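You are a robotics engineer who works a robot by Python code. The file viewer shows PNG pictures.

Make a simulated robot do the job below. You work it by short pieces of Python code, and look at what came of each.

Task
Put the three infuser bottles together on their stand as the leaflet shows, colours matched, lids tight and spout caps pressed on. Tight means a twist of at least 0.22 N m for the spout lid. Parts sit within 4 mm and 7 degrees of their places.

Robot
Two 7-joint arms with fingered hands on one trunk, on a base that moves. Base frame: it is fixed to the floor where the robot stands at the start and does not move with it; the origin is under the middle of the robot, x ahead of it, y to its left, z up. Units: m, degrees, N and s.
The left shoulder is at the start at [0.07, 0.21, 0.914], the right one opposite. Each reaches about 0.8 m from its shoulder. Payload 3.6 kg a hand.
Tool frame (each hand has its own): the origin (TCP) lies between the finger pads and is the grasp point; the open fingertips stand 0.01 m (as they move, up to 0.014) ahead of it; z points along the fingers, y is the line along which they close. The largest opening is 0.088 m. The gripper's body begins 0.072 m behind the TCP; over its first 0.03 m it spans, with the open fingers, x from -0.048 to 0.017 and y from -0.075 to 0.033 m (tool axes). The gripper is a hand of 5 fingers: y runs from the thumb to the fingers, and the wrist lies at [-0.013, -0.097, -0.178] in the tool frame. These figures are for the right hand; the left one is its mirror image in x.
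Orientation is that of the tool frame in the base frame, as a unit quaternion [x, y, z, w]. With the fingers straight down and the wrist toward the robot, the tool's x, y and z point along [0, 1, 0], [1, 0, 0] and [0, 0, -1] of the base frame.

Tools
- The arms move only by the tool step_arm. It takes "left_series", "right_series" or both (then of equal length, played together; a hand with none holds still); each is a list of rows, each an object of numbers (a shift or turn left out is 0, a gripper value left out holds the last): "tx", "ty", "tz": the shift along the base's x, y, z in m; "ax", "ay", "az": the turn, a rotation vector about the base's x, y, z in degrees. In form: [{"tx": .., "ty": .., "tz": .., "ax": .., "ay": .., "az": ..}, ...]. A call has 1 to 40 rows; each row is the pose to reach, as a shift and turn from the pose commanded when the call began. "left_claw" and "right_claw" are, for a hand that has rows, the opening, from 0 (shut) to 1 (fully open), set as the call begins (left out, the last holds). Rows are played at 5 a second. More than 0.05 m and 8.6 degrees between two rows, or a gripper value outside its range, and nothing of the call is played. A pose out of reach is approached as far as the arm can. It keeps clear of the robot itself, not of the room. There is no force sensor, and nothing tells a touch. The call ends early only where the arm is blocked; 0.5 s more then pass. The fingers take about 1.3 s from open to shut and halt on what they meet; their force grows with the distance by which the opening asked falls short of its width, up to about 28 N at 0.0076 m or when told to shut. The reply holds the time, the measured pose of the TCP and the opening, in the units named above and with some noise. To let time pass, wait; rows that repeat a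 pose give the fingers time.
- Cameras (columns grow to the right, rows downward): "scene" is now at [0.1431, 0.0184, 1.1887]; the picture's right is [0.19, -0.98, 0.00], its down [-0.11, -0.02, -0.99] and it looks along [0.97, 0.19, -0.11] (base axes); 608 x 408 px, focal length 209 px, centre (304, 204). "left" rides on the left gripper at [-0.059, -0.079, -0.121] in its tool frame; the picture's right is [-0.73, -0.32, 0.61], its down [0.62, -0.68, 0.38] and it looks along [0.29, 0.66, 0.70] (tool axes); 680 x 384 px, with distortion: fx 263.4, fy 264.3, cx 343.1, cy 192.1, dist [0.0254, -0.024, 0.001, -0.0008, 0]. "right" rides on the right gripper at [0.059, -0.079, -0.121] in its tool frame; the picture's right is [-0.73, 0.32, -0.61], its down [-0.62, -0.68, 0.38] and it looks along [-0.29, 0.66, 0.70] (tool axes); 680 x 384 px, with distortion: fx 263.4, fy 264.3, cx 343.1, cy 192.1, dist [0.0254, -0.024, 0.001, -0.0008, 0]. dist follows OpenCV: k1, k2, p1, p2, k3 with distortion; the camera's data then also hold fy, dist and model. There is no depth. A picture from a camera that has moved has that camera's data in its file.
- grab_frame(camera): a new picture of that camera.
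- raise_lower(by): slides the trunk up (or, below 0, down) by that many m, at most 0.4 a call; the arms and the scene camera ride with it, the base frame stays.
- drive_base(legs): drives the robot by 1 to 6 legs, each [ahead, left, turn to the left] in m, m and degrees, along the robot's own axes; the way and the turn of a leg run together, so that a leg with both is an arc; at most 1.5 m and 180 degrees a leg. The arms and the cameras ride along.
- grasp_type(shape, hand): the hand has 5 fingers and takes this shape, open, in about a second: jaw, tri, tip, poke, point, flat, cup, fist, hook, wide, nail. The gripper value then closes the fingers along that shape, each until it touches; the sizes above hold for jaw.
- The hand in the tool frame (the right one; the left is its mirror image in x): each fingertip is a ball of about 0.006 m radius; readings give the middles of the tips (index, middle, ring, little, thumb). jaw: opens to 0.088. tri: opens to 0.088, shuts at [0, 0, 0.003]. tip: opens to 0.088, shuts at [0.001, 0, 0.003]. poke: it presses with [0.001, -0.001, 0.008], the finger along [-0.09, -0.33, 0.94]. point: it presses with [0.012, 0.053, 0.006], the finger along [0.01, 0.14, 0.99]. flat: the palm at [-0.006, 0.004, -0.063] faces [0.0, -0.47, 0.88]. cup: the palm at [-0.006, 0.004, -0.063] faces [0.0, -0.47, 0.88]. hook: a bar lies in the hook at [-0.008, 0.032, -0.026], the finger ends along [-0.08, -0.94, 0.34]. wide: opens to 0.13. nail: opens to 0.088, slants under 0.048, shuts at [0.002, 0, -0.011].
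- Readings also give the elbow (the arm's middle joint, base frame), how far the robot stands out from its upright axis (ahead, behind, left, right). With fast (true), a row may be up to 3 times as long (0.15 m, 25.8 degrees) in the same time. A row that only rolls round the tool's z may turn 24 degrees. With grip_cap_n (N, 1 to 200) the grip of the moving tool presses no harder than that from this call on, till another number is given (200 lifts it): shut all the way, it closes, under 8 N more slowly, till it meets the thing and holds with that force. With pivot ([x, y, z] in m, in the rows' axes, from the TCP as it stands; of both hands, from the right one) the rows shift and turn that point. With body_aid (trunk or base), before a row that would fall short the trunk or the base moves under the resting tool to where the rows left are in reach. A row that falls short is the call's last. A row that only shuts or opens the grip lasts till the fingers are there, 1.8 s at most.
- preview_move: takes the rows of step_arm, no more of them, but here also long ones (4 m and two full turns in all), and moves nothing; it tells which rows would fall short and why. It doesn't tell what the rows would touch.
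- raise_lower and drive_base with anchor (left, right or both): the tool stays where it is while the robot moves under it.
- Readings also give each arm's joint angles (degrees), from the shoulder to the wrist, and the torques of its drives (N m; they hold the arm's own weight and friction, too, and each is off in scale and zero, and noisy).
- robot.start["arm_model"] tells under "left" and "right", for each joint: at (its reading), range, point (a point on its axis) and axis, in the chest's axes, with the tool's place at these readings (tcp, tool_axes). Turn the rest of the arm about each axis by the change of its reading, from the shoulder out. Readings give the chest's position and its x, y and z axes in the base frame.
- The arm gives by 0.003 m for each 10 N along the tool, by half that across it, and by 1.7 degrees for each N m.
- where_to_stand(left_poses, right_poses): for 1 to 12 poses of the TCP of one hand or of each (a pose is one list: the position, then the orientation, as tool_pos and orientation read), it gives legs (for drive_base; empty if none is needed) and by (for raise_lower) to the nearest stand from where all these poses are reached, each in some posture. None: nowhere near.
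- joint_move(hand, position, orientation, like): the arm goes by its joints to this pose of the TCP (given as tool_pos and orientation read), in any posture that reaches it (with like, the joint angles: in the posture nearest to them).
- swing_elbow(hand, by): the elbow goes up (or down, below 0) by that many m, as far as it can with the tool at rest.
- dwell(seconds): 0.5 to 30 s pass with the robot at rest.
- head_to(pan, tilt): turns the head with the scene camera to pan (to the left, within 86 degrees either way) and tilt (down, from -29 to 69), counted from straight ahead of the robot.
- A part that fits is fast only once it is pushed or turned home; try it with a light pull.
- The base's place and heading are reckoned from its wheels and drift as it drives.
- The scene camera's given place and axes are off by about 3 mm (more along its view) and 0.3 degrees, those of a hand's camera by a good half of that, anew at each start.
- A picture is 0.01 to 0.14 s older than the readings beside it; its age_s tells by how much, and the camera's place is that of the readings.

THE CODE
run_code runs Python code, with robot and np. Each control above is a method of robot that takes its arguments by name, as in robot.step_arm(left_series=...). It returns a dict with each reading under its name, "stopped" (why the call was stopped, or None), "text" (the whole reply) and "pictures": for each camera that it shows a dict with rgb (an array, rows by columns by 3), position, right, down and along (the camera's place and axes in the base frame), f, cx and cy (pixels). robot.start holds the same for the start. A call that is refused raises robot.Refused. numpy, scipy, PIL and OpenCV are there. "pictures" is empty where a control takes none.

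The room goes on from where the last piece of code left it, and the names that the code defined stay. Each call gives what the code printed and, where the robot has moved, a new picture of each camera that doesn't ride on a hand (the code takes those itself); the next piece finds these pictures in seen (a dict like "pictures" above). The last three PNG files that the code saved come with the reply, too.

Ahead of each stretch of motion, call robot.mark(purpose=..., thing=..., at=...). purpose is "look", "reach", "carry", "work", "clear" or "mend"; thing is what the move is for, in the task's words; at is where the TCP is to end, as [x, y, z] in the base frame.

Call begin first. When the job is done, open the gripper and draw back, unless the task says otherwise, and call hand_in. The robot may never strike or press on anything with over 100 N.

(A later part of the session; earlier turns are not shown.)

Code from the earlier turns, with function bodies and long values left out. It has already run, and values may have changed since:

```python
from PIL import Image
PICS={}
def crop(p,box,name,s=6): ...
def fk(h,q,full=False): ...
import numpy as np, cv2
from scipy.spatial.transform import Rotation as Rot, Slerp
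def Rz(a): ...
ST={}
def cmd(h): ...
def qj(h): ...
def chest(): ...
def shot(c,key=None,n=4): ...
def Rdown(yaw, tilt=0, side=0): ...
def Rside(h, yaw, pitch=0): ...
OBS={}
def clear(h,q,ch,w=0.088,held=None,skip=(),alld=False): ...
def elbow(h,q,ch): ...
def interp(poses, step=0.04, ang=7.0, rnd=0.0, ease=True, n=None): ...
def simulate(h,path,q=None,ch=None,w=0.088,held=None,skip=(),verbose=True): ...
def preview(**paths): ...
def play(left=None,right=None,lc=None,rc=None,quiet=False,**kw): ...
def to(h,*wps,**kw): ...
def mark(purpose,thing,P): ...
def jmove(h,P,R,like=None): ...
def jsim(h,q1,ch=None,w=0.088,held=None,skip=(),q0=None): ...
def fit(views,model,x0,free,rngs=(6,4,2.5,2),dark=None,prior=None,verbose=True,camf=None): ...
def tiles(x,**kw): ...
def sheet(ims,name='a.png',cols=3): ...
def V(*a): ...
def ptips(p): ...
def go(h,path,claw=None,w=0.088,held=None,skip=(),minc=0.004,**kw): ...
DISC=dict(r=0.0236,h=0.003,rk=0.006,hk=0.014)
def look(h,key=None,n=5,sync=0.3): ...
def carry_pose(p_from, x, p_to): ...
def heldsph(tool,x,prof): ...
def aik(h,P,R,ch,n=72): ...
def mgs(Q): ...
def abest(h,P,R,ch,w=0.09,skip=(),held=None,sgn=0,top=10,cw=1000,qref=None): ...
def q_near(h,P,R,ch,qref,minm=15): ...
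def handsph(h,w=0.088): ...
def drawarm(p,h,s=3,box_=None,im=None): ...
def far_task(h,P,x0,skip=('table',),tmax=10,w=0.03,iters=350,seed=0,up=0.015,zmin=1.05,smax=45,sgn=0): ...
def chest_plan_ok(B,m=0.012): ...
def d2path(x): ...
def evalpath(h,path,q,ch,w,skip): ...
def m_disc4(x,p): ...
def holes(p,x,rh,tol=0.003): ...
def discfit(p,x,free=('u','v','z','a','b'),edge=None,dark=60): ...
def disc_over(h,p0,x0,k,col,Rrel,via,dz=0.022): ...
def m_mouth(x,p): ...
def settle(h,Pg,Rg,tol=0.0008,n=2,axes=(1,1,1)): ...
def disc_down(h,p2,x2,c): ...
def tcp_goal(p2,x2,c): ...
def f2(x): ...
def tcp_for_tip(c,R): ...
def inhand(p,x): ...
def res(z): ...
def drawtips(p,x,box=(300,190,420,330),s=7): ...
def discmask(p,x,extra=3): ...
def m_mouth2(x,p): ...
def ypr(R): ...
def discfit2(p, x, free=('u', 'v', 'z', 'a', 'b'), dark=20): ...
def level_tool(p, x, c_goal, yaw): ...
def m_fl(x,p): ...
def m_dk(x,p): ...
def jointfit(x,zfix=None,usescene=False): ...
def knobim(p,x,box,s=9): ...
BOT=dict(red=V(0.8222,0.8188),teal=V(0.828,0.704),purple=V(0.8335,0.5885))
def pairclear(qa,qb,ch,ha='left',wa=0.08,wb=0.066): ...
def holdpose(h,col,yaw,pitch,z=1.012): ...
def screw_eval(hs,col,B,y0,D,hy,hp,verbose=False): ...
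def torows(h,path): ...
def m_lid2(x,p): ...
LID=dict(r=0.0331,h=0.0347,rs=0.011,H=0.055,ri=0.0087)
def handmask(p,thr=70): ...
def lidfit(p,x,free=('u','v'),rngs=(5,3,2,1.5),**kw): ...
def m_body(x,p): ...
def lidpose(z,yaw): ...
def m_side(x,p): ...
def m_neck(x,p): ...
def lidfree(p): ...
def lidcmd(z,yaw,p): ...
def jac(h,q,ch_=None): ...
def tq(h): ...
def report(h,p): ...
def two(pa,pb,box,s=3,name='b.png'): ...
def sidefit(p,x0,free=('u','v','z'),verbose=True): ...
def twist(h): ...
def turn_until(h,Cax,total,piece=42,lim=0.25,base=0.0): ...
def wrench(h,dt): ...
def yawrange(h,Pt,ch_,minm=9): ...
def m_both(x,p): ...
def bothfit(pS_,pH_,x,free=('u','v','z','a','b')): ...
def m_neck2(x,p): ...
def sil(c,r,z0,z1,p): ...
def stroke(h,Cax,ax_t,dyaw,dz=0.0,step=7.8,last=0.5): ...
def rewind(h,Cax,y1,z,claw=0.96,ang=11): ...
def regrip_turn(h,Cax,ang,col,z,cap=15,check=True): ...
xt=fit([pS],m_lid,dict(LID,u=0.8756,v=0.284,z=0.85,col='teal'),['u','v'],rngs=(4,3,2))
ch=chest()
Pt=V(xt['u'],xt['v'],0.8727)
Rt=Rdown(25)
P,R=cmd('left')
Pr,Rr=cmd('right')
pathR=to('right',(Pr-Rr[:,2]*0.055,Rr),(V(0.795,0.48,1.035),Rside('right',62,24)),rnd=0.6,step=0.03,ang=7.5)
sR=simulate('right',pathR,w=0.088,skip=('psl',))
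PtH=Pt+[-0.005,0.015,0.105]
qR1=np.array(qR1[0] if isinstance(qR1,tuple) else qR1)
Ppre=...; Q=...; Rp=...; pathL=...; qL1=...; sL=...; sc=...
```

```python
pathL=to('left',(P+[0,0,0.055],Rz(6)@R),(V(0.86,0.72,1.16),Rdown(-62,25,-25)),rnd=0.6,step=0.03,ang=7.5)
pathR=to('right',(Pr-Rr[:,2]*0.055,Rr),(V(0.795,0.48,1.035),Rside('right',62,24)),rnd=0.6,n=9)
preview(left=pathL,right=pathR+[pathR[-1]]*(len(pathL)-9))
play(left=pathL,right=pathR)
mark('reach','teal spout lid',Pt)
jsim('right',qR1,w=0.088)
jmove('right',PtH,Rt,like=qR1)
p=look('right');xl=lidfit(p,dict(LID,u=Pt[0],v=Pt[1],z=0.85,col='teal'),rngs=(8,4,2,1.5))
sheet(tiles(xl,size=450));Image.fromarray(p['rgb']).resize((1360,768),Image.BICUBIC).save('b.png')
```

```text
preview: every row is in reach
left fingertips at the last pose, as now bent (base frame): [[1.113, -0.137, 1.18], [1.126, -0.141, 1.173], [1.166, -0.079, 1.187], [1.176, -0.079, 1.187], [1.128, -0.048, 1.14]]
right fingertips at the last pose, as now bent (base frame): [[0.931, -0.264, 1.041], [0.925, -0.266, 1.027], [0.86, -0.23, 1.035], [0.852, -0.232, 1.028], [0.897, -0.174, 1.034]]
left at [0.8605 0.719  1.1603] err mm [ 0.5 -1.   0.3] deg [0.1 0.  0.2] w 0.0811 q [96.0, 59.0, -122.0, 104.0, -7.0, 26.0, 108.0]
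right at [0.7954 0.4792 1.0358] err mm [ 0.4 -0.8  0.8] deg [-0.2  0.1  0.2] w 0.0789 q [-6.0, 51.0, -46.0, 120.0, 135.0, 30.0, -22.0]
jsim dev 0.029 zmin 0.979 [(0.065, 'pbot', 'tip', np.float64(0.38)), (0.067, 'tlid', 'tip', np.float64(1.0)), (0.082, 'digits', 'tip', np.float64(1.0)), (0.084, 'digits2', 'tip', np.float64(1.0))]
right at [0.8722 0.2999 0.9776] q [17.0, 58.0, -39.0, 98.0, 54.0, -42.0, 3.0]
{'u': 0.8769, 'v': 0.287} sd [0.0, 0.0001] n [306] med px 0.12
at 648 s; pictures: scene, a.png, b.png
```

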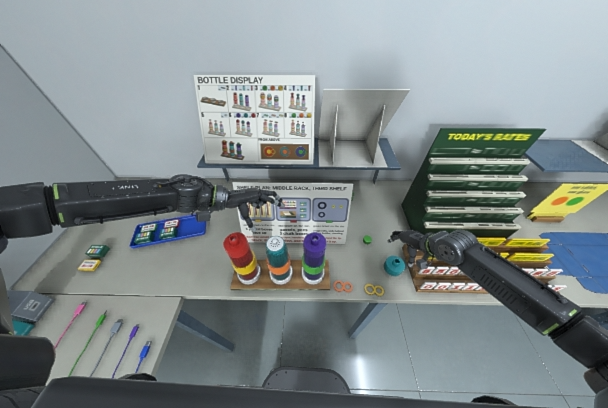

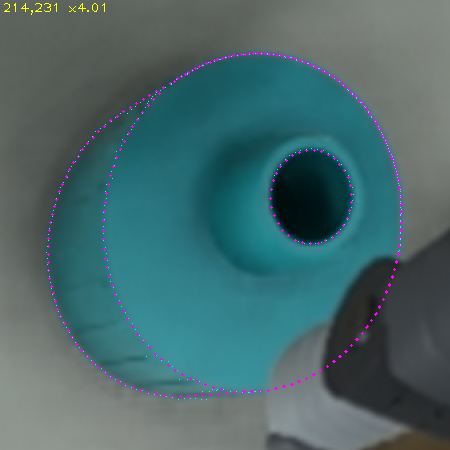

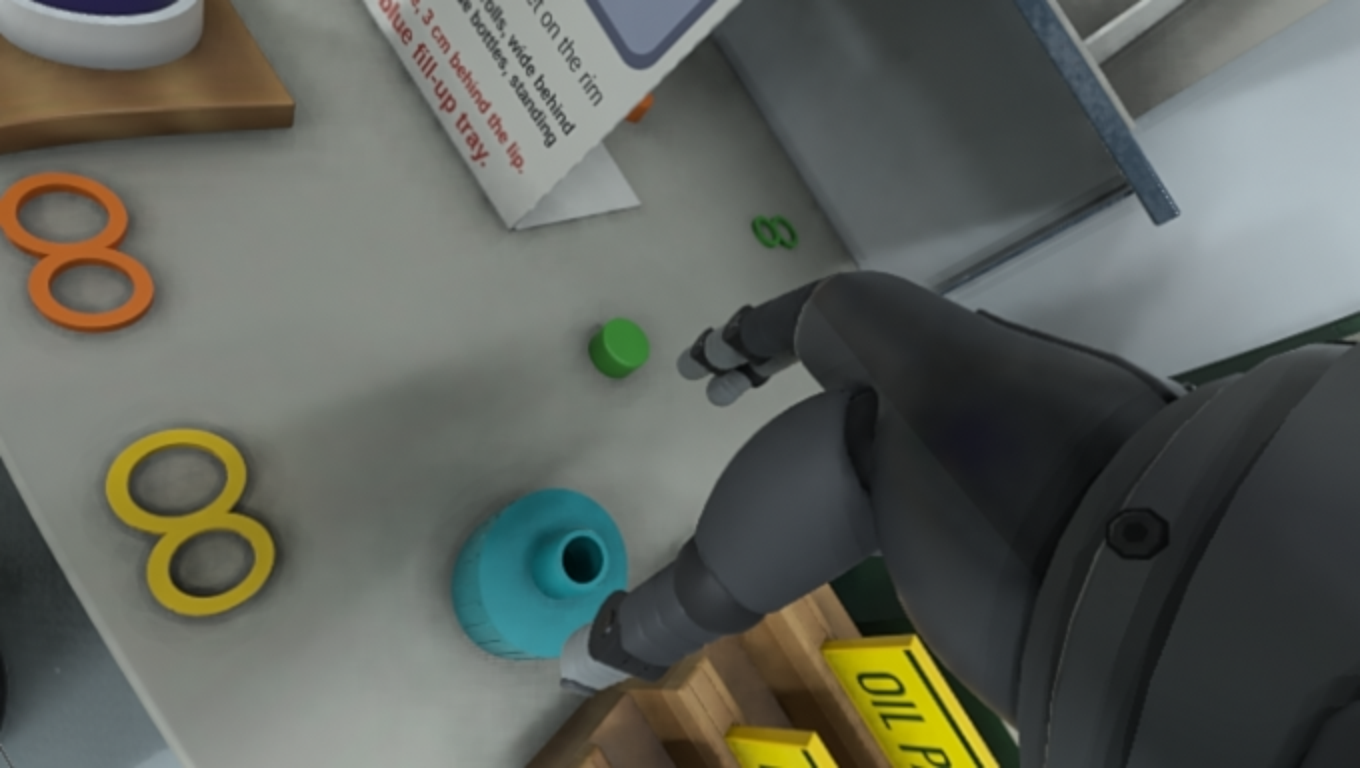

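```python
PICS['loops_r']=p
Pt=V(xl['u'],xl['v'],0.8727)
go('right',to('right',(Pt+[0,0.001,0.045],Rt),(Pt+[0,0,0.0005],Rt),rnd=0.5,step=0.028),claw=0.97,w=0.086,skip=('tlid',))
p0=look('right',sync=0);x0=lidfit(p0,xl);ih=inhand(p0,x0);print(ih)
e=(ih[0]-[0,0.8,22.3])/1000
P,R=cmd('right')
if np.abs(e[:2]).max()>0.0013 or abs(e[2])>0.002:
    P=P+R@e;play(right=[(P,R)])
play(right=[(P,R)],rc=0,grip_cap_n=15)
OBS.pop('tlid');mark('carry','teal spout lid',V(*BOT['teal'],1.078))
hb=heldsph(p0['tool'],x0,[(0.017,0.036)])
go('right',to('right',(P+[0,0.002,0.03],R),(P+[-0.005,0.035,0.09],R),rnd=0.5,step=0.035),w=0.066,held=hb)
p1=look('right');x1=lidfit(p1,carry_pose(p0['tool'],x0,p1['tool']),('u','v','z','a','b'),rngs=(8,5,3,2,1.5));print(inhand(p1,x1),ST['right_fingertips'])
pH,xH=p1,x1;C=BOT['teal'].copy()
for mid in ((V(0.86,0.44,1.13),Rdown(55)),(V(0.86,0.46,1.15),Rdown(75))):
    pathR=to('right',mid,(V(0.835,0.62,1.155),Rdown(115)),lidpose(1.105,135),lidpose(1.056,146),rnd=1.0,step=0.04,ang=7.5)
    s=simulate('right',pathR,w=0.066,held=hb,skip=('tbot',));print([q.round().tolist() for q in s['qs'][::3]]);preview(right=pathR)
```

```text
right n 5 ikerr 0.0000 jmargin (41, 6, 0) clear [(0.021, 'digits', 'palm', 4), (0.024, 'digits2', 'curl', 4), (0.044, 'table', 'tip', 4), (0.066, 'gcap', 'fing', 4)] q [18.0, 47.0, -44.0, 76.0, 61.0, -29.0, -13.0]
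right at [0.8758 0.2882 0.8733] err mm [-1.1  1.2  0.1] deg [ 0.   0.1 -0.3] w 0.0836 q [18.0, 47.0, -44.0, 76.0, 60.0, -29.0, -12.0]
{'u': 0.8768, 'v': 0.2872} sd [0.0001, 0.0001] n [182] med px 0.22
(array([-1.9, -0.7, 22.4]), array([ 0., -0., -1.]))
right at [0.878  0.2849 0.8727] err mm [ 1.6  0.3 -0.4] deg [ 0.   0.  -0.3] w 0.0836 q [18.0, 47.0, -44.0, 76.0, 61.0, -29.0, -13.0]
right at [0.878  0.2848 0.8723] err mm [ 1.6  0.1 -0.8] deg [ 0.   0.  -0.3] w 0.0553 q [18.0, 47.0, -44.0, 76.0, 61.0, -29.0, -13.0]
right n 4 ikerr 0.0000 jmargin (39, 6, 3) clear [(0.022, 'digits', 'curl', 0), (0.022, 'digits2', 'held', 0), (0.03, 'table', 'held', 0), (0.08, 'gcap', 'tip', 0)] q [17.0, 54.0, -39.0, 98.0, 49.0, -42.0, 6.0]
right at [0.8711 0.3201 0.9634] err mm [-0.2  0.5  0.3] deg [-0.1 -0.1 -0.3] w 0.0557 q [16.0, 54.0, -39.0, 98.0, 48.0, -43.0, 6.0]
{'u': 0.8712, 'v': 0.3227, 'z': 0.941, 'a': -1.0177, 'b': -0.2846} sd [0.0001, 0.0001, 0.0003, 0.2374, 0.1323] n [207] med px 0.11
(array([ 1.2,  0.4, 22.2]), array([ 0.019,  0.004, -1.   ])) [[0.0078, 0.0346, 0.0033], [-0.007, 0.0346, 0.0031], [-0.021, -0.0033, -0.0553], [-0.0309, -0.0047, -0.059], [0.0003, -0.037, 0.0021]]
right n 19 ikerr 0.0000 jmargin (2, 6, 18) clear [(0.004, 'pspout', 'held', 11), (0.021, 'pbot', 'held', 10), (0.039, 'rbot', 'curl', 18), (0.044, 'rspout', 'curl', 18)] q [77.0, -3.0, -96.0, 54.0, 120.0, -79.0, -94.0]
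[[18.0, 55.0, -39.0, 101.0, 51.0, -45.0, 4.0], [30.0, 54.0, -41.0, 112.0, 62.0, -59.0, -4.0], [43.0, 48.0, -46.0, 112.0, 73.0, -70.0, -15.0], [54.0, 39.0, -57.0, 106.0, 84.0, -73.0, -30.0], [66.0, 28.0, -69.0, 95.0, 96.0, -75.0, -47.0], [74.0, 11.0, -82.0, 76.0, 108.0, -77.0, -68.0], [77.0, -3.0, -96.0, 54.0, 120.0, -79.0, -94.0]]
preview: right hand would fall short: row 19 (row 19: the arm would meet the other arm; short by 0.007 m and 2.0 degrees; the last pose is in reach with the trunk moved by -0.05 m; with body_aid the robot looks for a place from which the rows are in reach)
right fingertips at the last pose, as now bent (base frame): [[1.076, -0.049, 1.075], [1.091, -0.046, 1.075], [1.115, -0.08, 1.133], [1.124, -0.08, 1.136], [1.099, -0.116, 1.075]]
right n 18 ikerr 0.0000 jmargin (2, 6, 17) clear [(0.009, 'pspout', 'held', 11), (0.026, 'pbot', 'held', 13), (0.039, 'rbot', 'curl', 17), (0.044, 'rspout', 'curl', 17)] q [77.0, -3.0, -96.0, 54.0, 120.0, -79.0, -94.0]
[[18.0, 55.0, -40.0, 100.0, 52.0, -44.0, 2.0], [30.0, 55.0, -43.0, 107.0, 68.0, -56.0, -15.0], [45.0, 49.0, -47.0, 108.0, 81.0, -71.0, -27.0], [59.0, 38.0, -60.0, 102.0, 91.0, -74.0, -39.0], [70.0, 24.0, -73.0, 90.0, 101.0, -75.0, -54.0], [76.0, 4.0, -87.0, 67.0, 113.0, -78.0, -78.0]]
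preview: right hand would fall short: row 18 (row 18: the arm would meet the other arm; short by 0.007 m and 2.0 degrees; the last pose is in reach with the trunk moved by -0.05 m; with body_aid the robot looks for a place from which the rows are in reach)
right fingertips at the last pose, as now bent (base frame): [[1.076, -0.049, 1.075], [1.091, -0.046, 1.075], [1.115, -0.08, 1.133], [1.124, -0.08, 1.136], [1.099, -0.116, 1.075]]
at 659 s; pictures: scene
```

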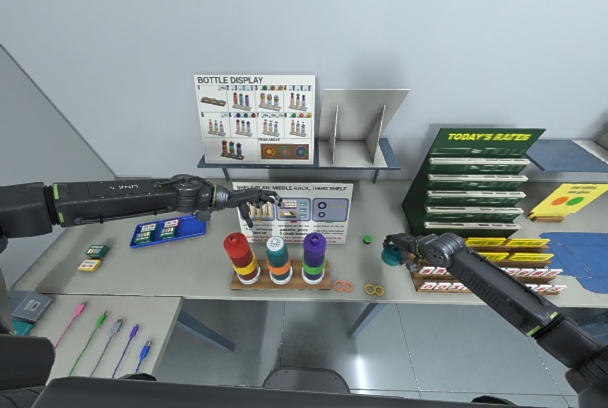

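```python
Ph,Rh=holdpose('left','teal',-32,18,1.005);Ph=Ph-Rz(-32)[:,0]*0.004
for Ppre,Rp in ((V(0.79,0.735,1.135),Rside('left',-45,25)),(V(0.785,0.735,1.125),Rside('left',-42,22))):
    Q=aik('left',Ppre,Rp,ch,n=144);Q=Q[Q[:,5]>0];sc=[min(mgs(q[None])[0],1000*clear('left',q,ch,0.08)[0]) for q in Q];qL1=Q[np.argmax(sc)];print(qL1.round(),max(sc));jsim('left',qL1,w=0.088)
    q0=qj('left');print([(ch[1]@fk('left',q0+(qL1-q0)*t)[0]+ch[0]).round(2).tolist() for t in np.linspace(0,1,7)])
    pathL=interp([(Ppre,Rp),(Ph-Rh[:,2]*0.05-Rh[:,1]*0.004+[0,0,0.05],Rh),(Ph-Rh[:,2]*0.02-Rh[:,1]*0.002+[0,0,0.01],Rh),(Ph,Rh)],rnd=0.7,n=11)
    s=simulate('left',pathL,q=qL1,w=0.08,skip=('tsl',));print([clear('left',q,ch,0.08,skip=('tsl',)) for q in s['qs']])
```

```text
[-13.  45. -34. 142. 149.  58. -44.] 11.741149166049354
jsim dev 0.186 zmin 1.134 [(0.027, 'rspout', 'fing', np.float64(1.0)), (0.029, 'rbot', 'curl', np.float64(1.0)), (0.042, 'tbot', 'tip', np.float64(1.0)), (0.044, 'CHEST', 'wrist', np.float64(1.0))]
[[0.86, 0.72, 1.16], [0.8, 0.63, 1.2], [0.77, 0.6, 1.25], [0.79, 0.61, 1.29], [0.82, 0.65, 1.28], [0.83, 0.7, 1.22], [0.79, 0.74, 1.14]]
left n 11 ikerr 0.0000 jmargin (13, 4, 0) clear [(-0.002, 'CHEST', 'fore', 6), (0.004, 'rbot', 'fing', 3), (0.005, 'tbot', 'curl', 10), (0.015, 'rsl', 'curl', 10)] q [-14.0, 22.0, -38.0, 109.0, 112.0, 48.0, -17.0]
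[(0.027, 'rspout', 'fing'), (0.022, 'rspout', 'fing'), (0.012, 'rbot', 'fing'), (0.005, 'rbot', 'fing'), (0.003, 'CHEST', 'fore'), (-0.001, 'CHEST', 'fore'), (-0.002, 'CHEST', 'fore'), (0.002, 'CHEST', 'fore'), (0.003, 'CHEST', 'fore'), (0.002, 'CHEST', 'fore'), (0.002, 'CHEST', 'fore')]
[-26.  28. -22. 140. 146.  46. -55.] 13.976295705262942
jsim dev 0.216 zmin 1.124 [(0.021, 'rspout', 'fing', np.float64(1.0)), (0.025, 'CHEST', 'fore', np.float64(1.0)), (0.025, 'rbot', 'curl', np.float64(1.0)), (0.037, 'tbot', 'tip', np.float64(1.0))]
[[0.86, 0.72, 1.16], [0.79, 0.62, 1.19], [0.76, 0.56, 1.25], [0.78, 0.57, 1.29], [0.81, 0.61, 1.28], [0.82, 0.68, 1.21], [0.79, 0.73, 1.13]]
left n 11 ikerr 0.0000 jmargin (15, 4, 0) clear [(-0.037, 'CHEST', 'fore', 9), (0.005, 'rbot', 'fing', 2), (0.005, 'tbot', 'curl', 10), (0.015, 'rsl', 'curl', 10)] q [-24.0, 3.0, -19.0, 109.0, 107.0, 27.0, -29.0]
[(0.018, 'CHEST', 'fore'), (0.006, 'CHEST', 'fore'), (-0.005, 'CHEST', 'fore'), (-0.013, 'CHEST', 'fore'), (-0.018, 'CHEST', 'fore'), (-0.019, 'CHEST', 'fore'), (-0.024, 'CHEST', 'fore'), (-0.029, 'CHEST', 'fore'), (-0.034, 'CHEST', 'fore'), (-0.037, 'CHEST', 'fore'), (-0.035, 'CHEST', 'fore')]
at 659 s; pictures: none, as the robot has not moved
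```

```python
Ppre,Rp=V(0.792,0.733,1.133),Rside('left',-45,25)
Q=aik('left',Ppre,Rp,ch,n=144);Q=Q[Q[:,5]>0];qL1=Q[np.abs(Q-[-11,47,-36,142,148,59,-41]).sum(1).argmin()];print(qL1.round());jsim('left',qL1,w=0.088)
mark('reach','teal bottle, to hold it',Ph)
jmove('left',Ppre,Rp,like=qL1)
pL=look('left');pS=shot('scene',n=6)
xa=discfit2(dict(pL,mask=handmask(pL,75)),dict(DISC,u=0.828,v=0.704,z=1.0752,a=0,b=0),free=('u','v'))
Image.fromarray(pL['rgb']).resize((1360,768),Image.BICUBIC).save('b.png')
pathL=to('left',(Ph-Rh[:,2]*0.035-Rh[:,1]*0.006+[0,0,0.075],Rside('left',-33,20)),(Ph-Rh[:,2]*0.018-Rh[:,1]*0.003+[0,0,0.02],Rh),(Ph,Rh),rnd=0.7,n=11)
s=simulate('left',pathL,w=0.08,skip=('tsl',));print([clear('left',q,ch,0.08,skip=('tsl','CHEST')) for q in s['qs']]);preview(left=pathL);
```

```text
[-10.  47. -37. 142. 148.  59. -41.]
jsim dev 0.182 zmin 1.132 [(0.027, 'rbot', 'curl', np.float64(1.0)), (0.027, 'rspout', 'fing', np.float64(1.0)), (0.039, 'tbot', 'tip', np.float64(1.0)), (0.045, 'CHEST', 'wrist', np.float64(1.0))]
left at [0.7923 0.7319 1.1337] q [-10.0, 47.0, -38.0, 142.0, 149.0, 60.0, -41.0]
{'u': 0.8266, 'v': 0.7031} holes 10 edges 73 med 0.20
left n 11 ikerr 0.0000 jmargin (13, 4, 0) clear [(0.005, 'tbot', 'curl', 10), (0.008, 'rbot', 'fing', 4), (0.009, 'CHEST', 'fore', 5), (0.015, 'rsl', 'curl', 10)] q [-10.0, 25.0, -43.0, 108.0, 114.0, 52.0, -14.0]
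[(0.025, 'rbot', 'curl'), (0.022, 'rbot', 'curl'), (0.018, 'rbot', 'fing'), (0.011, 'rbot', 'fing'), (0.008, 'rbot', 'fing'), (0.01, 'rbot', 'fing'), (0.01, 'rbot', 'fing'), (0.008, 'tbot', 'tip'), (0.007, 'tbot', 'tip'), (0.007, 'tbot', 'tip'), (0.003, 'tbot', 'curl')]
preview: every row is in reach
left fingertips at the last pose, as now bent (base frame): [[1.137, -0.067, 1.013], [1.137, -0.063, 0.997], [1.07, -0.026, 1.0], [1.067, -0.019, 0.993], [1.04, -0.088, 1.006]]
at 666 s; pictures: scene, b.png
```

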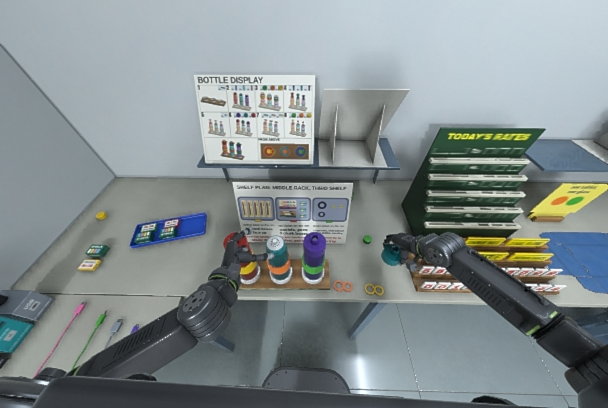

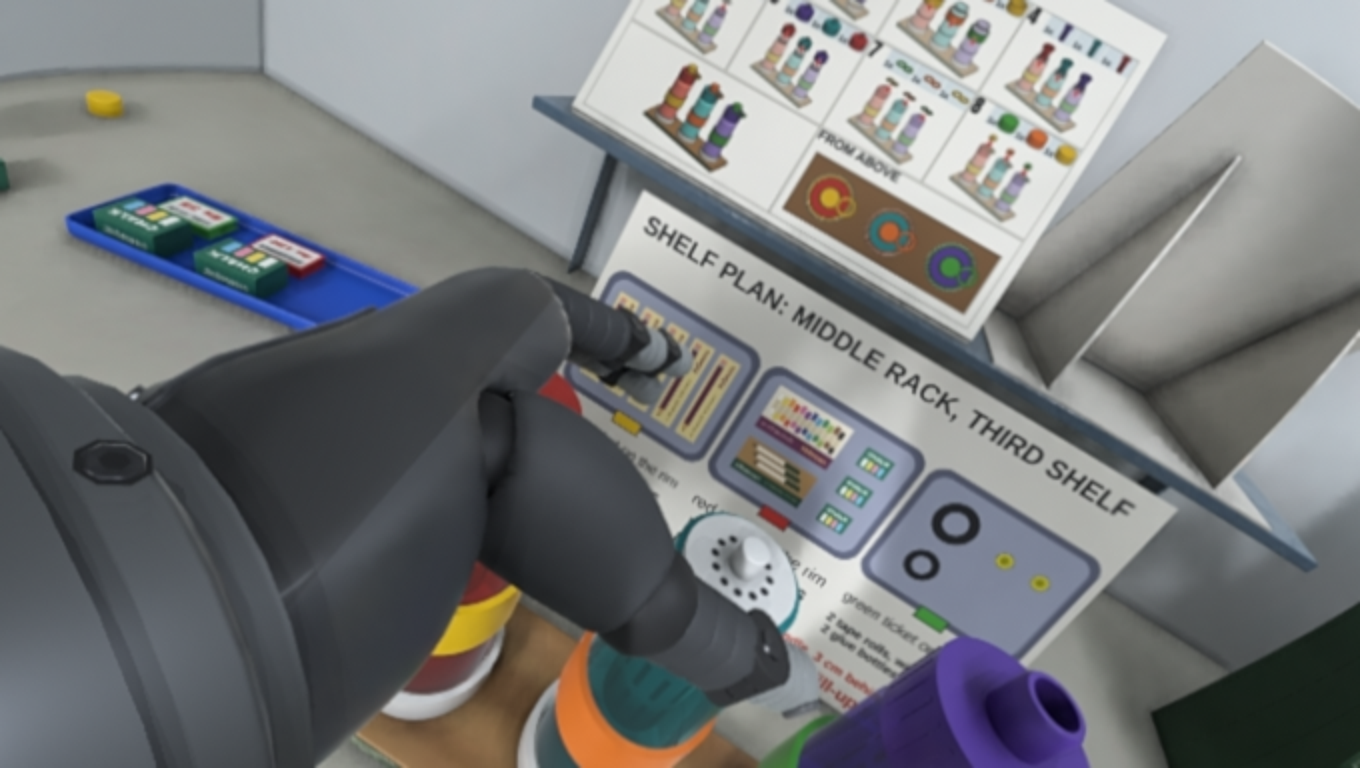

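```python
BOT['teal']=V(0.8272,0.7035);C=BOT['teal'].copy()
Ph,Rh=holdpose('left','teal',-32,18,1.005);Ph=Ph-Rz(-32)[:,0]*0.004
pathR=to('right',(V(0.875,0.45,1.14),Rdown(70)),(V(0.885,0.58,1.15),Rdown(100)),(V(0.882,0.675,1.135),Rdown(118)),rnd=1.0,step=0.04,ang=7.5);n=len(pathR)
pathL=to('left',(Ph-Rh[:,2]*0.035-Rh[:,1]*0.006+[0,0,0.075],Rside('left',-33,20)),(Ph-Rh[:,2]*0.018-Rh[:,1]*0.003+[0,0,0.02],Rh),(Ph,Rh),rnd=0.7,n=n)
sR=simulate('right',pathR,w=0.066,held=hb);sL=simulate('left',pathL,w=0.08,skip=('tsl','CHEST'))
print([float(pairclear(a,b,ch,'left',0.08,0.066)[0]) for a,b in zip(sL['qs'],sR['qs'])]);r=preview(left=pathL,right=pathR)
assert sR['clear']>0.01 and 'every row' in r['text']
play(left=pathL,right=pathR,lc=0.93)
pL=look('left',sync=0);pR=look('right')
xa=discfit2(pR,xa,free=('u','v'));xa2=discfit2(pR,xa)
T=ptips(pL);print(T.round(4),np.linalg.norm(T[:,:2]-BOT['teal'],axis=1).round(4),pL['tool'][0]-Ph)
Image.fromarray(pR['rgb']).resize((1360,768),Image.BICUBIC).save('b.png')
```

```text
right n 14 ikerr 0.0000 jmargin (5, 6, 12) clear [(0.014, 'tbot', 'held', 13), (0.019, 'pspout', 'held', 10), (0.024, 'pbot', 'held', 11), (0.077, 'CHEST', 'upper', 13)] q [74.0, 8.0, -78.0, 65.0, 105.0, -76.0, -67.0]
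left n 14 ikerr 0.0000 jmargin (13, 4, 0) clear [(0.005, 'tbot', 'curl', 13), (0.009, 'rbot', 'fing', 5), (0.016, 'rsl', 'curl', 13), (0.025, 'rspout', 'fing', 1)] q [-10.0, 25.0, -43.0, 109.0, 114.0, 53.0, -14.0]
[0.301, 0.301, 0.301, 0.274, 0.249, 0.228, 0.208, 0.186, 0.166, 0.151, 0.139, 0.132, 0.119, 0.113]
preview: every row is in reach
left fingertips at the last pose, as now bent (base frame): [[1.136, -0.067, 1.013], [1.136, -0.062, 0.997], [1.069, -0.026, 1.0], [1.067, -0.019, 0.993], [1.039, -0.087, 1.006]]
right fingertips at the last pose, as now bent (base frame): [[1.111, -0.104, 1.132], [1.125, -0.108, 1.131], [1.129, -0.149, 1.19], [1.137, -0.153, 1.194], [1.099, -0.174, 1.133]]
left at [0.8211 0.7056 1.007 ] err mm [-0.3 -1.5  1.1] deg [-0.   0.  -0.1] w 0.079 q [-10.0, 25.0, -43.0, 110.0, 114.0, 53.0, -15.0]
right at [0.8823 0.6761 1.1372] err mm [0.3 1.1 2.2] deg [-0.2  0.1  0. ] w 0.0549 q [79.0, 9.0, -88.0, 66.0, 114.0, -70.0, -68.0]
{'u': 0.8273, 'v': 0.703} holes 10 edges 99 med 0.32
{'u': 0.8271, 'v': 0.703, 'z': 1.0751, 'a': -0.2741, 'b': -1.8358} holes 10 edges 100 med 0.24
[[0.8483 0.7441 1.0127]
 [0.8444 0.7478 0.9975]
 [0.773  0.7296 1.0008]
 [0.7663 0.733  0.9934]
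 [0.7962 0.6668 1.0058]] [0.0457 0.0476 0.0602 0.0677 0.0481] [-0.00171712  0.00073381 -0.00005135]
at 672 s; pictures: scene, b.png
```

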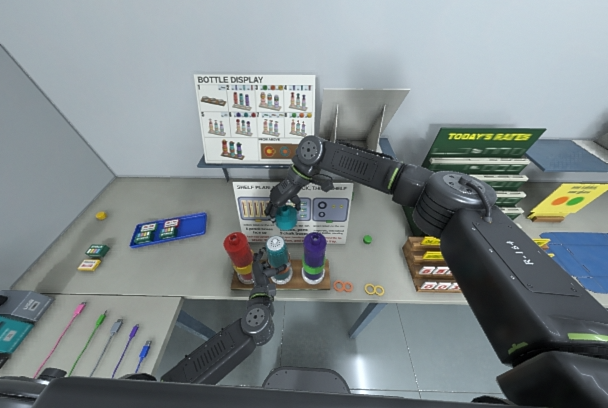

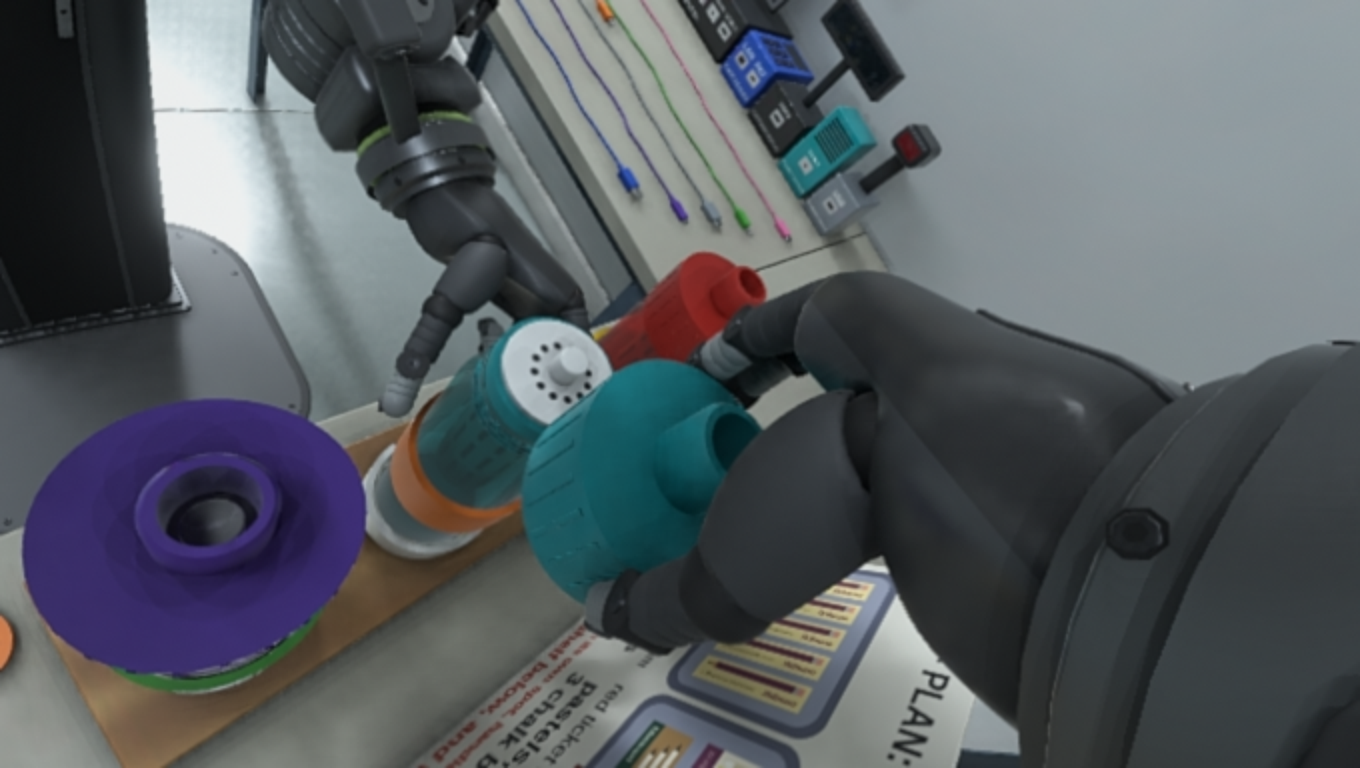

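```python
P,R=cmd('left');play(left=[(P,R)],lc=0,grip_cap_n=16)
pR=look('right',sync=0);xa=discfit2(pR,xa,free=('u','v'));xa2=discfit2(pR,xa)
pS=shot('scene',n=6);xs_=discfit2(pS,xa,free=('u','v'))
x2=lidfit(pR,carry_pose(pH['tool'],xH,pR['tool']),('u','v','z','a','b'));print(inhand(pR,x2));pH,xH=pR,x2
print(ST['left_fingertips'],tq('left'))
```

```text
left at [0.821  0.7055 1.0071] err mm [-0.4 -1.6  1.2] deg [-0.   0.  -0.1] w 0.0588 q [-10.0, 25.0, -43.0, 110.0, 114.0, 53.0, -15.0]
{'u': 0.8272, 'v': 0.7033} holes 10 edges 96 med 0.30
{'u': 0.8271, 'v': 0.7034, 'z': 1.0752, 'a': -0.4347, 'b': -1.578} holes 10 edges 97 med 0.20
{'u': 0.8262, 'v': 0.7035} holes 7 edges 33 med 0.14
{'u': 0.8815, 'v': 0.6748, 'z': 1.1139, 'a': -0.9675, 'b': -0.1537} sd [0.0001, 0.0001, 0.0002, 0.1518, 0.2197] n [192] med px 0.13
(array([ 1.9,  0.4, 22.2]), array([-0.004,  0.014, -1.   ]))
[[-0.0072, 0.0356, 0.003], [0.0071, 0.0352, 0.0027], [0.0211, -0.0059, -0.0495], [0.0306, -0.0073, -0.055], [0.0002, -0.0358, 0.0028]] [ 1.82  1.08  1.14  5.11 -0.37  0.02 -0.08]
at 673 s; pictures: scene
```

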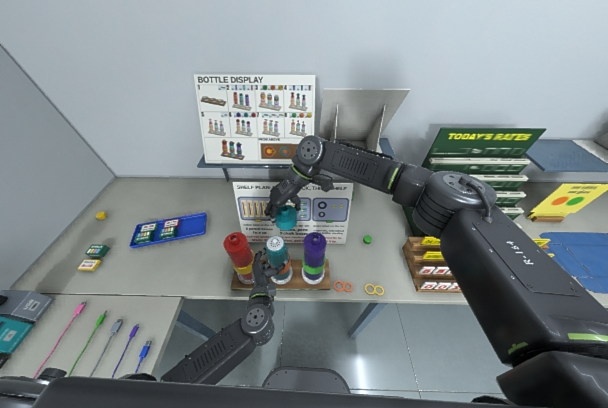

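```python
C=V(0.8271,0.7034);mark('carry','teal spout lid',lidpose(1.056,146)[0])
path=to('right',lidpose(1.10,132),lidpose(1.081,141),rnd=0.4,step=0.022,ang=6)
s=simulate('right',path+[lidpose(1.056,147)],w=0.066,skip=('tbot',));r=preview(right=path+[lidpose(1.056,147)]);assert 'every row' in r['text'] and s['clear']>0.008
play(right=path)
pR=look('right',sync=0);pL=look('left',sync=0)
x3=lidfit(pR,carry_pose(pH['tool'],xH,pR['tool']),('u','v','z','a','b'));print(inhand(pR,x3))
xLa=sidefit(pL,x3,('u','v','z','a','b'))
xN=fit([pL],m_neck2,dict(u=C[0],v=C[1],rf=0.027),['u','v'],rngs=(4,3,2),prior={'u':0.002,'v':0.002})
d=V(xLa['u'],xLa['v'])-pL['position'][:2];d/=np.linalg.norm(d);lat=V(-d[1],d[0]);print('lat',lat.round(2),'neck-lid lateral mm',round(1000*lat@(V(xN['u'],xN['v'])-V(xLa['u'],xLa['v'])),1))
sheet(tiles(x3,size=450)+tiles(xLa,size=450)+tiles(xN,size=450))
```

```text
right n 7 ikerr 0.0000 jmargin (4, 6, 6) clear [(0.041, 'rbot', 'curl', 6), (0.046, 'rspout', 'curl', 6), (0.056, 'pbot', 'thumb', 6), (0.062, 'CHEST', 'upper', 6)] q [79.0, -3.0, -100.0, 55.0, 125.0, -77.0, -97.0]
preview: every row is in reach
right fingertips at the last pose, as now bent (base frame): [[1.076, -0.049, 1.075], [1.089, -0.046, 1.074], [1.112, -0.08, 1.133], [1.122, -0.08, 1.137], [1.098, -0.116, 1.075]]
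right at [0.8279 0.7032 1.1009] err mm [-1.  -1.1 -2.3] deg [ 0.   0.3 -0.1] w 0.0553 q [80.0, 1.0, -97.0, 63.0, 123.0, -74.0, -88.0]
{'u': 0.8266, 'v': 0.7028, 'z': 1.0798, 'a': -0.1507, 'b': 0.2918} sd [0.0002, 0.0002, 0.0003, 0.1974, 0.2614] n [141] med px 0.16
(array([ 1.9,  0.3, 22.3]), array([-0.004,  0.017, -1.   ]))
{'u': 0.8228, 'v': 0.7025, 'z': 1.0794, 'a': 0.2791, 'b': 0.9152} sd [0.0001, 0.0, 0.0, 0.0683, 0.08] n [318] med px 0.30
{'u': 0.8246, 'v': 0.7034} sd [0.0003, 0.0001] n [27] med px 0.16
lat [-0.08  1.  ] neck-lid lateral mm 0.7
at 675 s; pictures: scene, a.png
```

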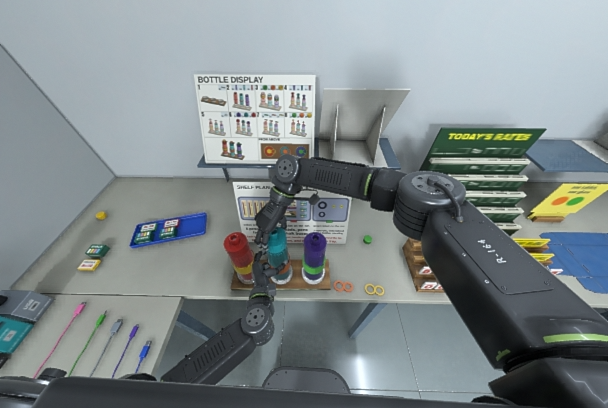

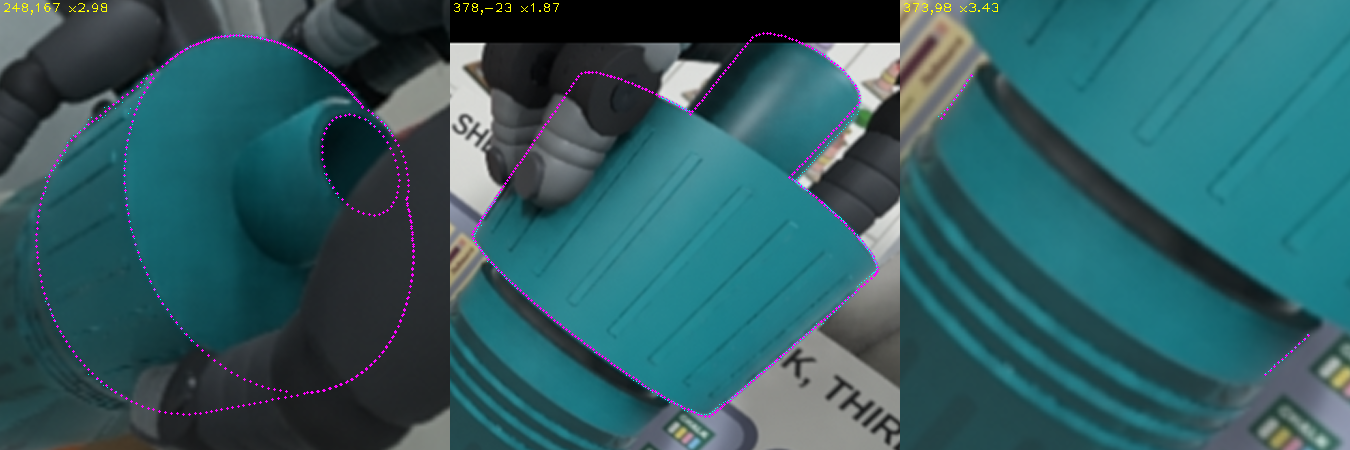

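```python
pH,xH=pR,x3;C=V(0.8274,0.7035)
P,R=cmd('right');off=(P-pR['tool'][0])*[0.7,0.7,0.3]
play(right=[(a+off,b) for a,b in (lidpose(1.075,142),lidpose(1.068,144),lidpose(1.062,145),lidpose(1.0585,146))])
pR=look('right',sync=0);print(lidfree(pR),tq('right'),tq('left'))
t0=tq('right');e0=pR['tool'][0][2]-cmd('right')[0][2];dzc=lidfree(pR)[2]-1.0555+0.0022
P,R=cmd('right');play(right=[(P-[0,0,dzc*0.55],R),(P-[0,0,dzc],R)],quiet=True);pR0=look('right',sync=0);pL0=look('left',sync=0)
print(lidfree(pR0),'lag mm %.1f'%((pR0['tool'][0][2]-cmd('right')[0][2]-e0)*1000),(tq('right')-t0).round(2))
xLa=sidefit(pL0,carry_pose(pH['tool'],xH,pR0['tool']),('u','v','z','a','b'))
axt=inhand(pH,xH)[0]/1000;path=stroke('right',C,axt,-151,-0.001,step=7.5)
s=simulate('right',path,w=0.066,skip=('tbot',));print([q.round().tolist() for q in s['qs'][::4]],min(pairclear(qj('left'),q,ch,'left',0.06,0.08) for q in s['qs']));preview(right=path)
crop(pL0,(290,50,550,310),'b.png',3)
```

```text
right at [0.8291 0.7047 1.0791] err mm [-0.2 -0.3 -2. ] deg [-0.3 -0.2 -0.1] w 0.0553 q [78.0, -2.0, -99.0, 57.0, 124.0, -77.0, -95.0]
[0.8285 0.7032 1.0576] [14.05 -1.37  4.69  0.47  0.37  0.02  0.04] [ 2.25  1.    1.02  4.9  -0.42 -0.03 -0.04]
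[0.8266 0.7043 1.0562] lag mm 2.9 [-1.9  -0.62 -0.98 -0.34 -0.28  0.06 -0.05]
{'u': 0.8273, 'v': 0.7035, 'z': 1.0565, 'a': 0.0569, 'b': -0.7668} sd [0.0002, 0.0001, 0.0, 0.1371, 0.1611] n [281] med px 0.28
right n 22 ikerr 0.0000 jmargin (3, 6, 20) clear [(0.03, 'rbot', 'fing', 5), (0.033, 'pbot', 'thumb', 6), (0.046, 'rspout', 'curl', 0), (0.051, 'pspout', 'thumb', 6)] q [93.0, -6.0, -119.0, 98.0, 52.0, -77.0, 122.0]
[[79.0, -1.0, -100.0, 58.0, 125.0, -73.0, -93.0], [82.0, 9.0, -105.0, 77.0, 120.0, -48.0, -62.0], [96.0, 9.0, -124.0, 92.0, 104.0, -20.0, -12.0], [92.0, 11.0, -119.0, 102.0, 48.0, -35.0, 61.0], [86.0, 8.0, -112.0, 104.0, 39.0, -63.0, 89.0], [90.0, -3.0, -116.0, 99.0, 48.0, -78.0, 117.0]] (np.float64(0.033), 'palm', 'tip')
preview: every row is in reach
right fingertips at the last pose, as now bent (base frame): [[1.115, -0.104, 1.072], [1.105, -0.113, 1.072], [1.068, -0.093, 1.13], [1.06, -0.098, 1.134], [1.064, -0.056, 1.073]]
at 677 s; pictures: scene, b.png
```

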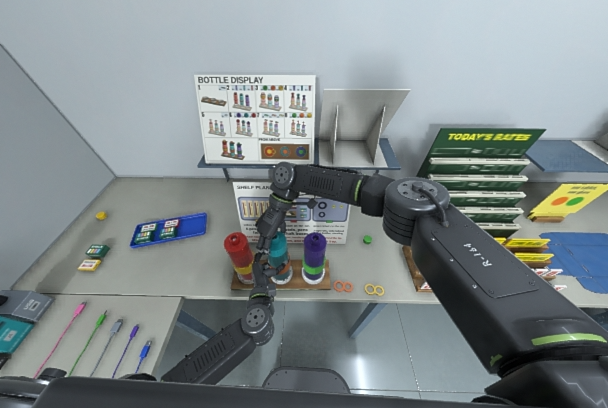

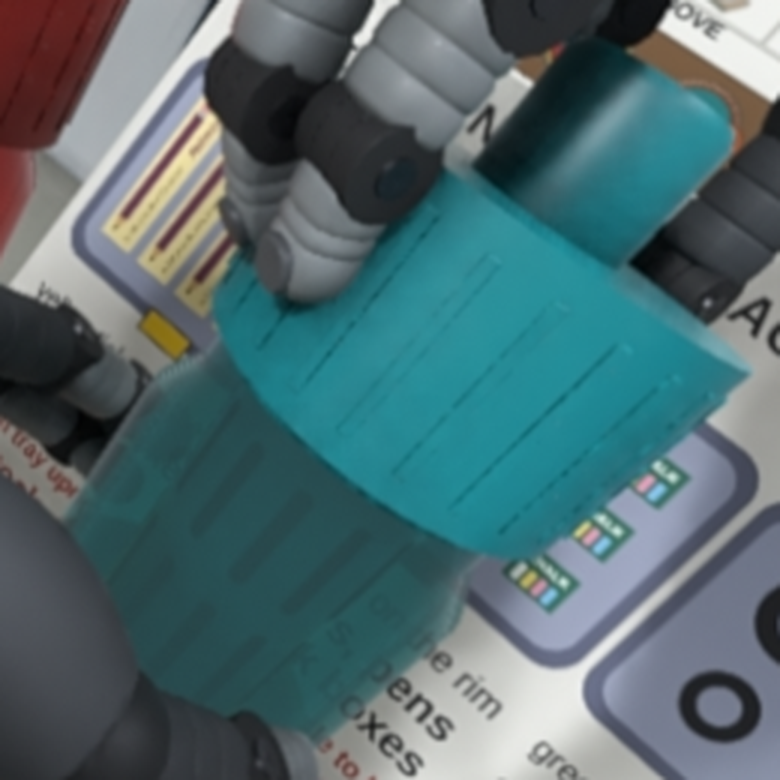

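```python
mark('work','teal spout lid',cmd('right')[0])
play(right=path);report('right',look('right',sync=0))
rewind('right',C,146,1.076)
pL1=look('left',sync=0);two(pL0,pL1,(290,50,550,310))
```

```text
right at [0.827  0.7011 1.0762] err mm [ 0.5 -0.7  0.4] deg [ 0.1 -0.2 -0.1] w 0.0548 q [89.0, -4.0, -116.0, 98.0, 49.0, -81.0, 120.0]
yaw [-5.1  1.1 -0.2] lag deg [ 0.03 -0.1  -0.14] mm [-0.3 -1.   1.9] z 1.0777 w 0.0548 tq [10.44 -1.01  4.48  0.03 -0.18 -0.08  0.07] [ 2.03  1.26  1.55  5.34 -0.39 -0.14 -0.06]
right at [0.8283 0.7034 1.0742] err mm [-0.1 -0.1 -1.8] deg [-0.2 -0.  -0. ] w 0.0813 q [78.0, -2.0, -99.0, 57.0, 122.0, -76.0, -95.0]
at 687 s; pictures: scene, b.png
```

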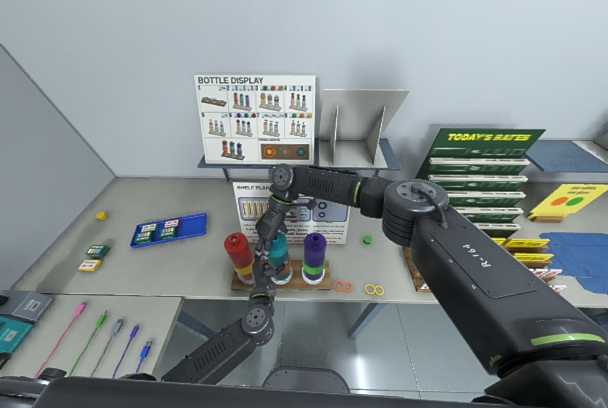

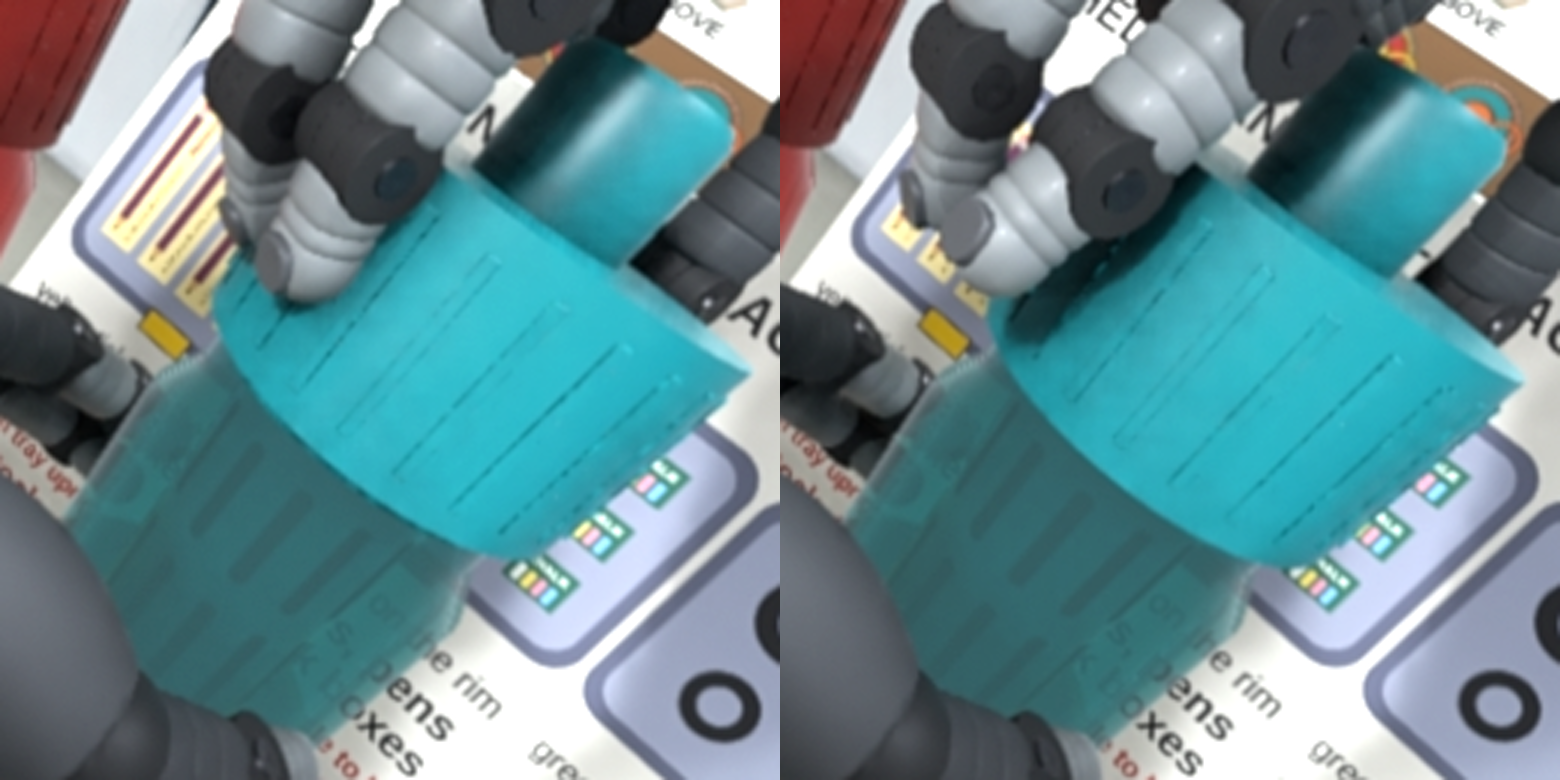

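```python
x5=regrip_turn('right',C,151,'teal',1.0545)
assert abs(tq('right')[6])<0.3
rewind('right',C,147,1.0755)
pL2=look('left',sync=0)
x5=regrip_turn('right',C,152,'teal',1.053)
assert abs(tq('right')[6])<0.3
rewind('right',C,147,1.0745)
pL3=look('left',sync=0);two(pL2,pL3,(290,50,550,310))
```

```text
{'u': 0.827, 'v': 0.7038, 'z': 1.0555} sd [0.0001, 0.0002, 0.0003] n [114] med px 0.20
[ 1.6  0.4 20. ]
right at [0.8263 0.703  1.0741] err mm [-0.3 -0.1 -0.2] deg [0. 0. 0.] w 0.0579 q [88.0, -3.0, -114.0, 98.0, 48.0, -81.0, 118.0]
yaw [-5.   0.1 -0. ] lag deg [-0.02 -0.1  -0.03] mm [ 0.9 -0.1 -0. ] z 1.0743 w 0.0579 tq [11.28 -1.75  5.24  0.19 -0.17  0.09  0.13] [ 2.41  0.96  0.58  5.12 -0.27 -0.39 -0.05]
right at [0.8268 0.7031 1.0735] err mm [-1.6 -0.4 -2. ] deg [ 0.2  0.  -0.2] w 0.0809 q [77.0, -2.0, -98.0, 57.0, 121.0, -77.0, -95.0]
{'u': 0.8279, 'v': 0.7029, 'z': 1.0529} sd [0.0001, 0.0002, 0.0003] n [114] med px 0.18
[ 0.2  0.8 21.6]
right at [0.8259 0.7031 1.0729] err mm [-0.6 -0.  -0.9] deg [0. 0. 0.] w 0.0575 q [88.0, -3.0, -114.0, 98.0, 48.0, -81.0, 118.0]
yaw [-5.  0.  0.] lag deg [ 0.01 -0.04 -0.02] mm [ 1.2 -0.   0.5] z 1.0743 w 0.0575 tq [12.14 -1.02  5.88 -0.59 -0.88 -0.17  0.18] [ 1.7   1.34  0.82  5.07 -0.32 -0.21 -0.16]
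right at [0.8275 0.7013 1.0747] err mm [-0.9 -2.1  0.2] deg [0.3 0.4 0. ] w 0.0784 q [77.0, -2.0, -98.0, 56.0, 121.0, -78.0, -96.0]
at 715 s; pictures: scene, b.png
```

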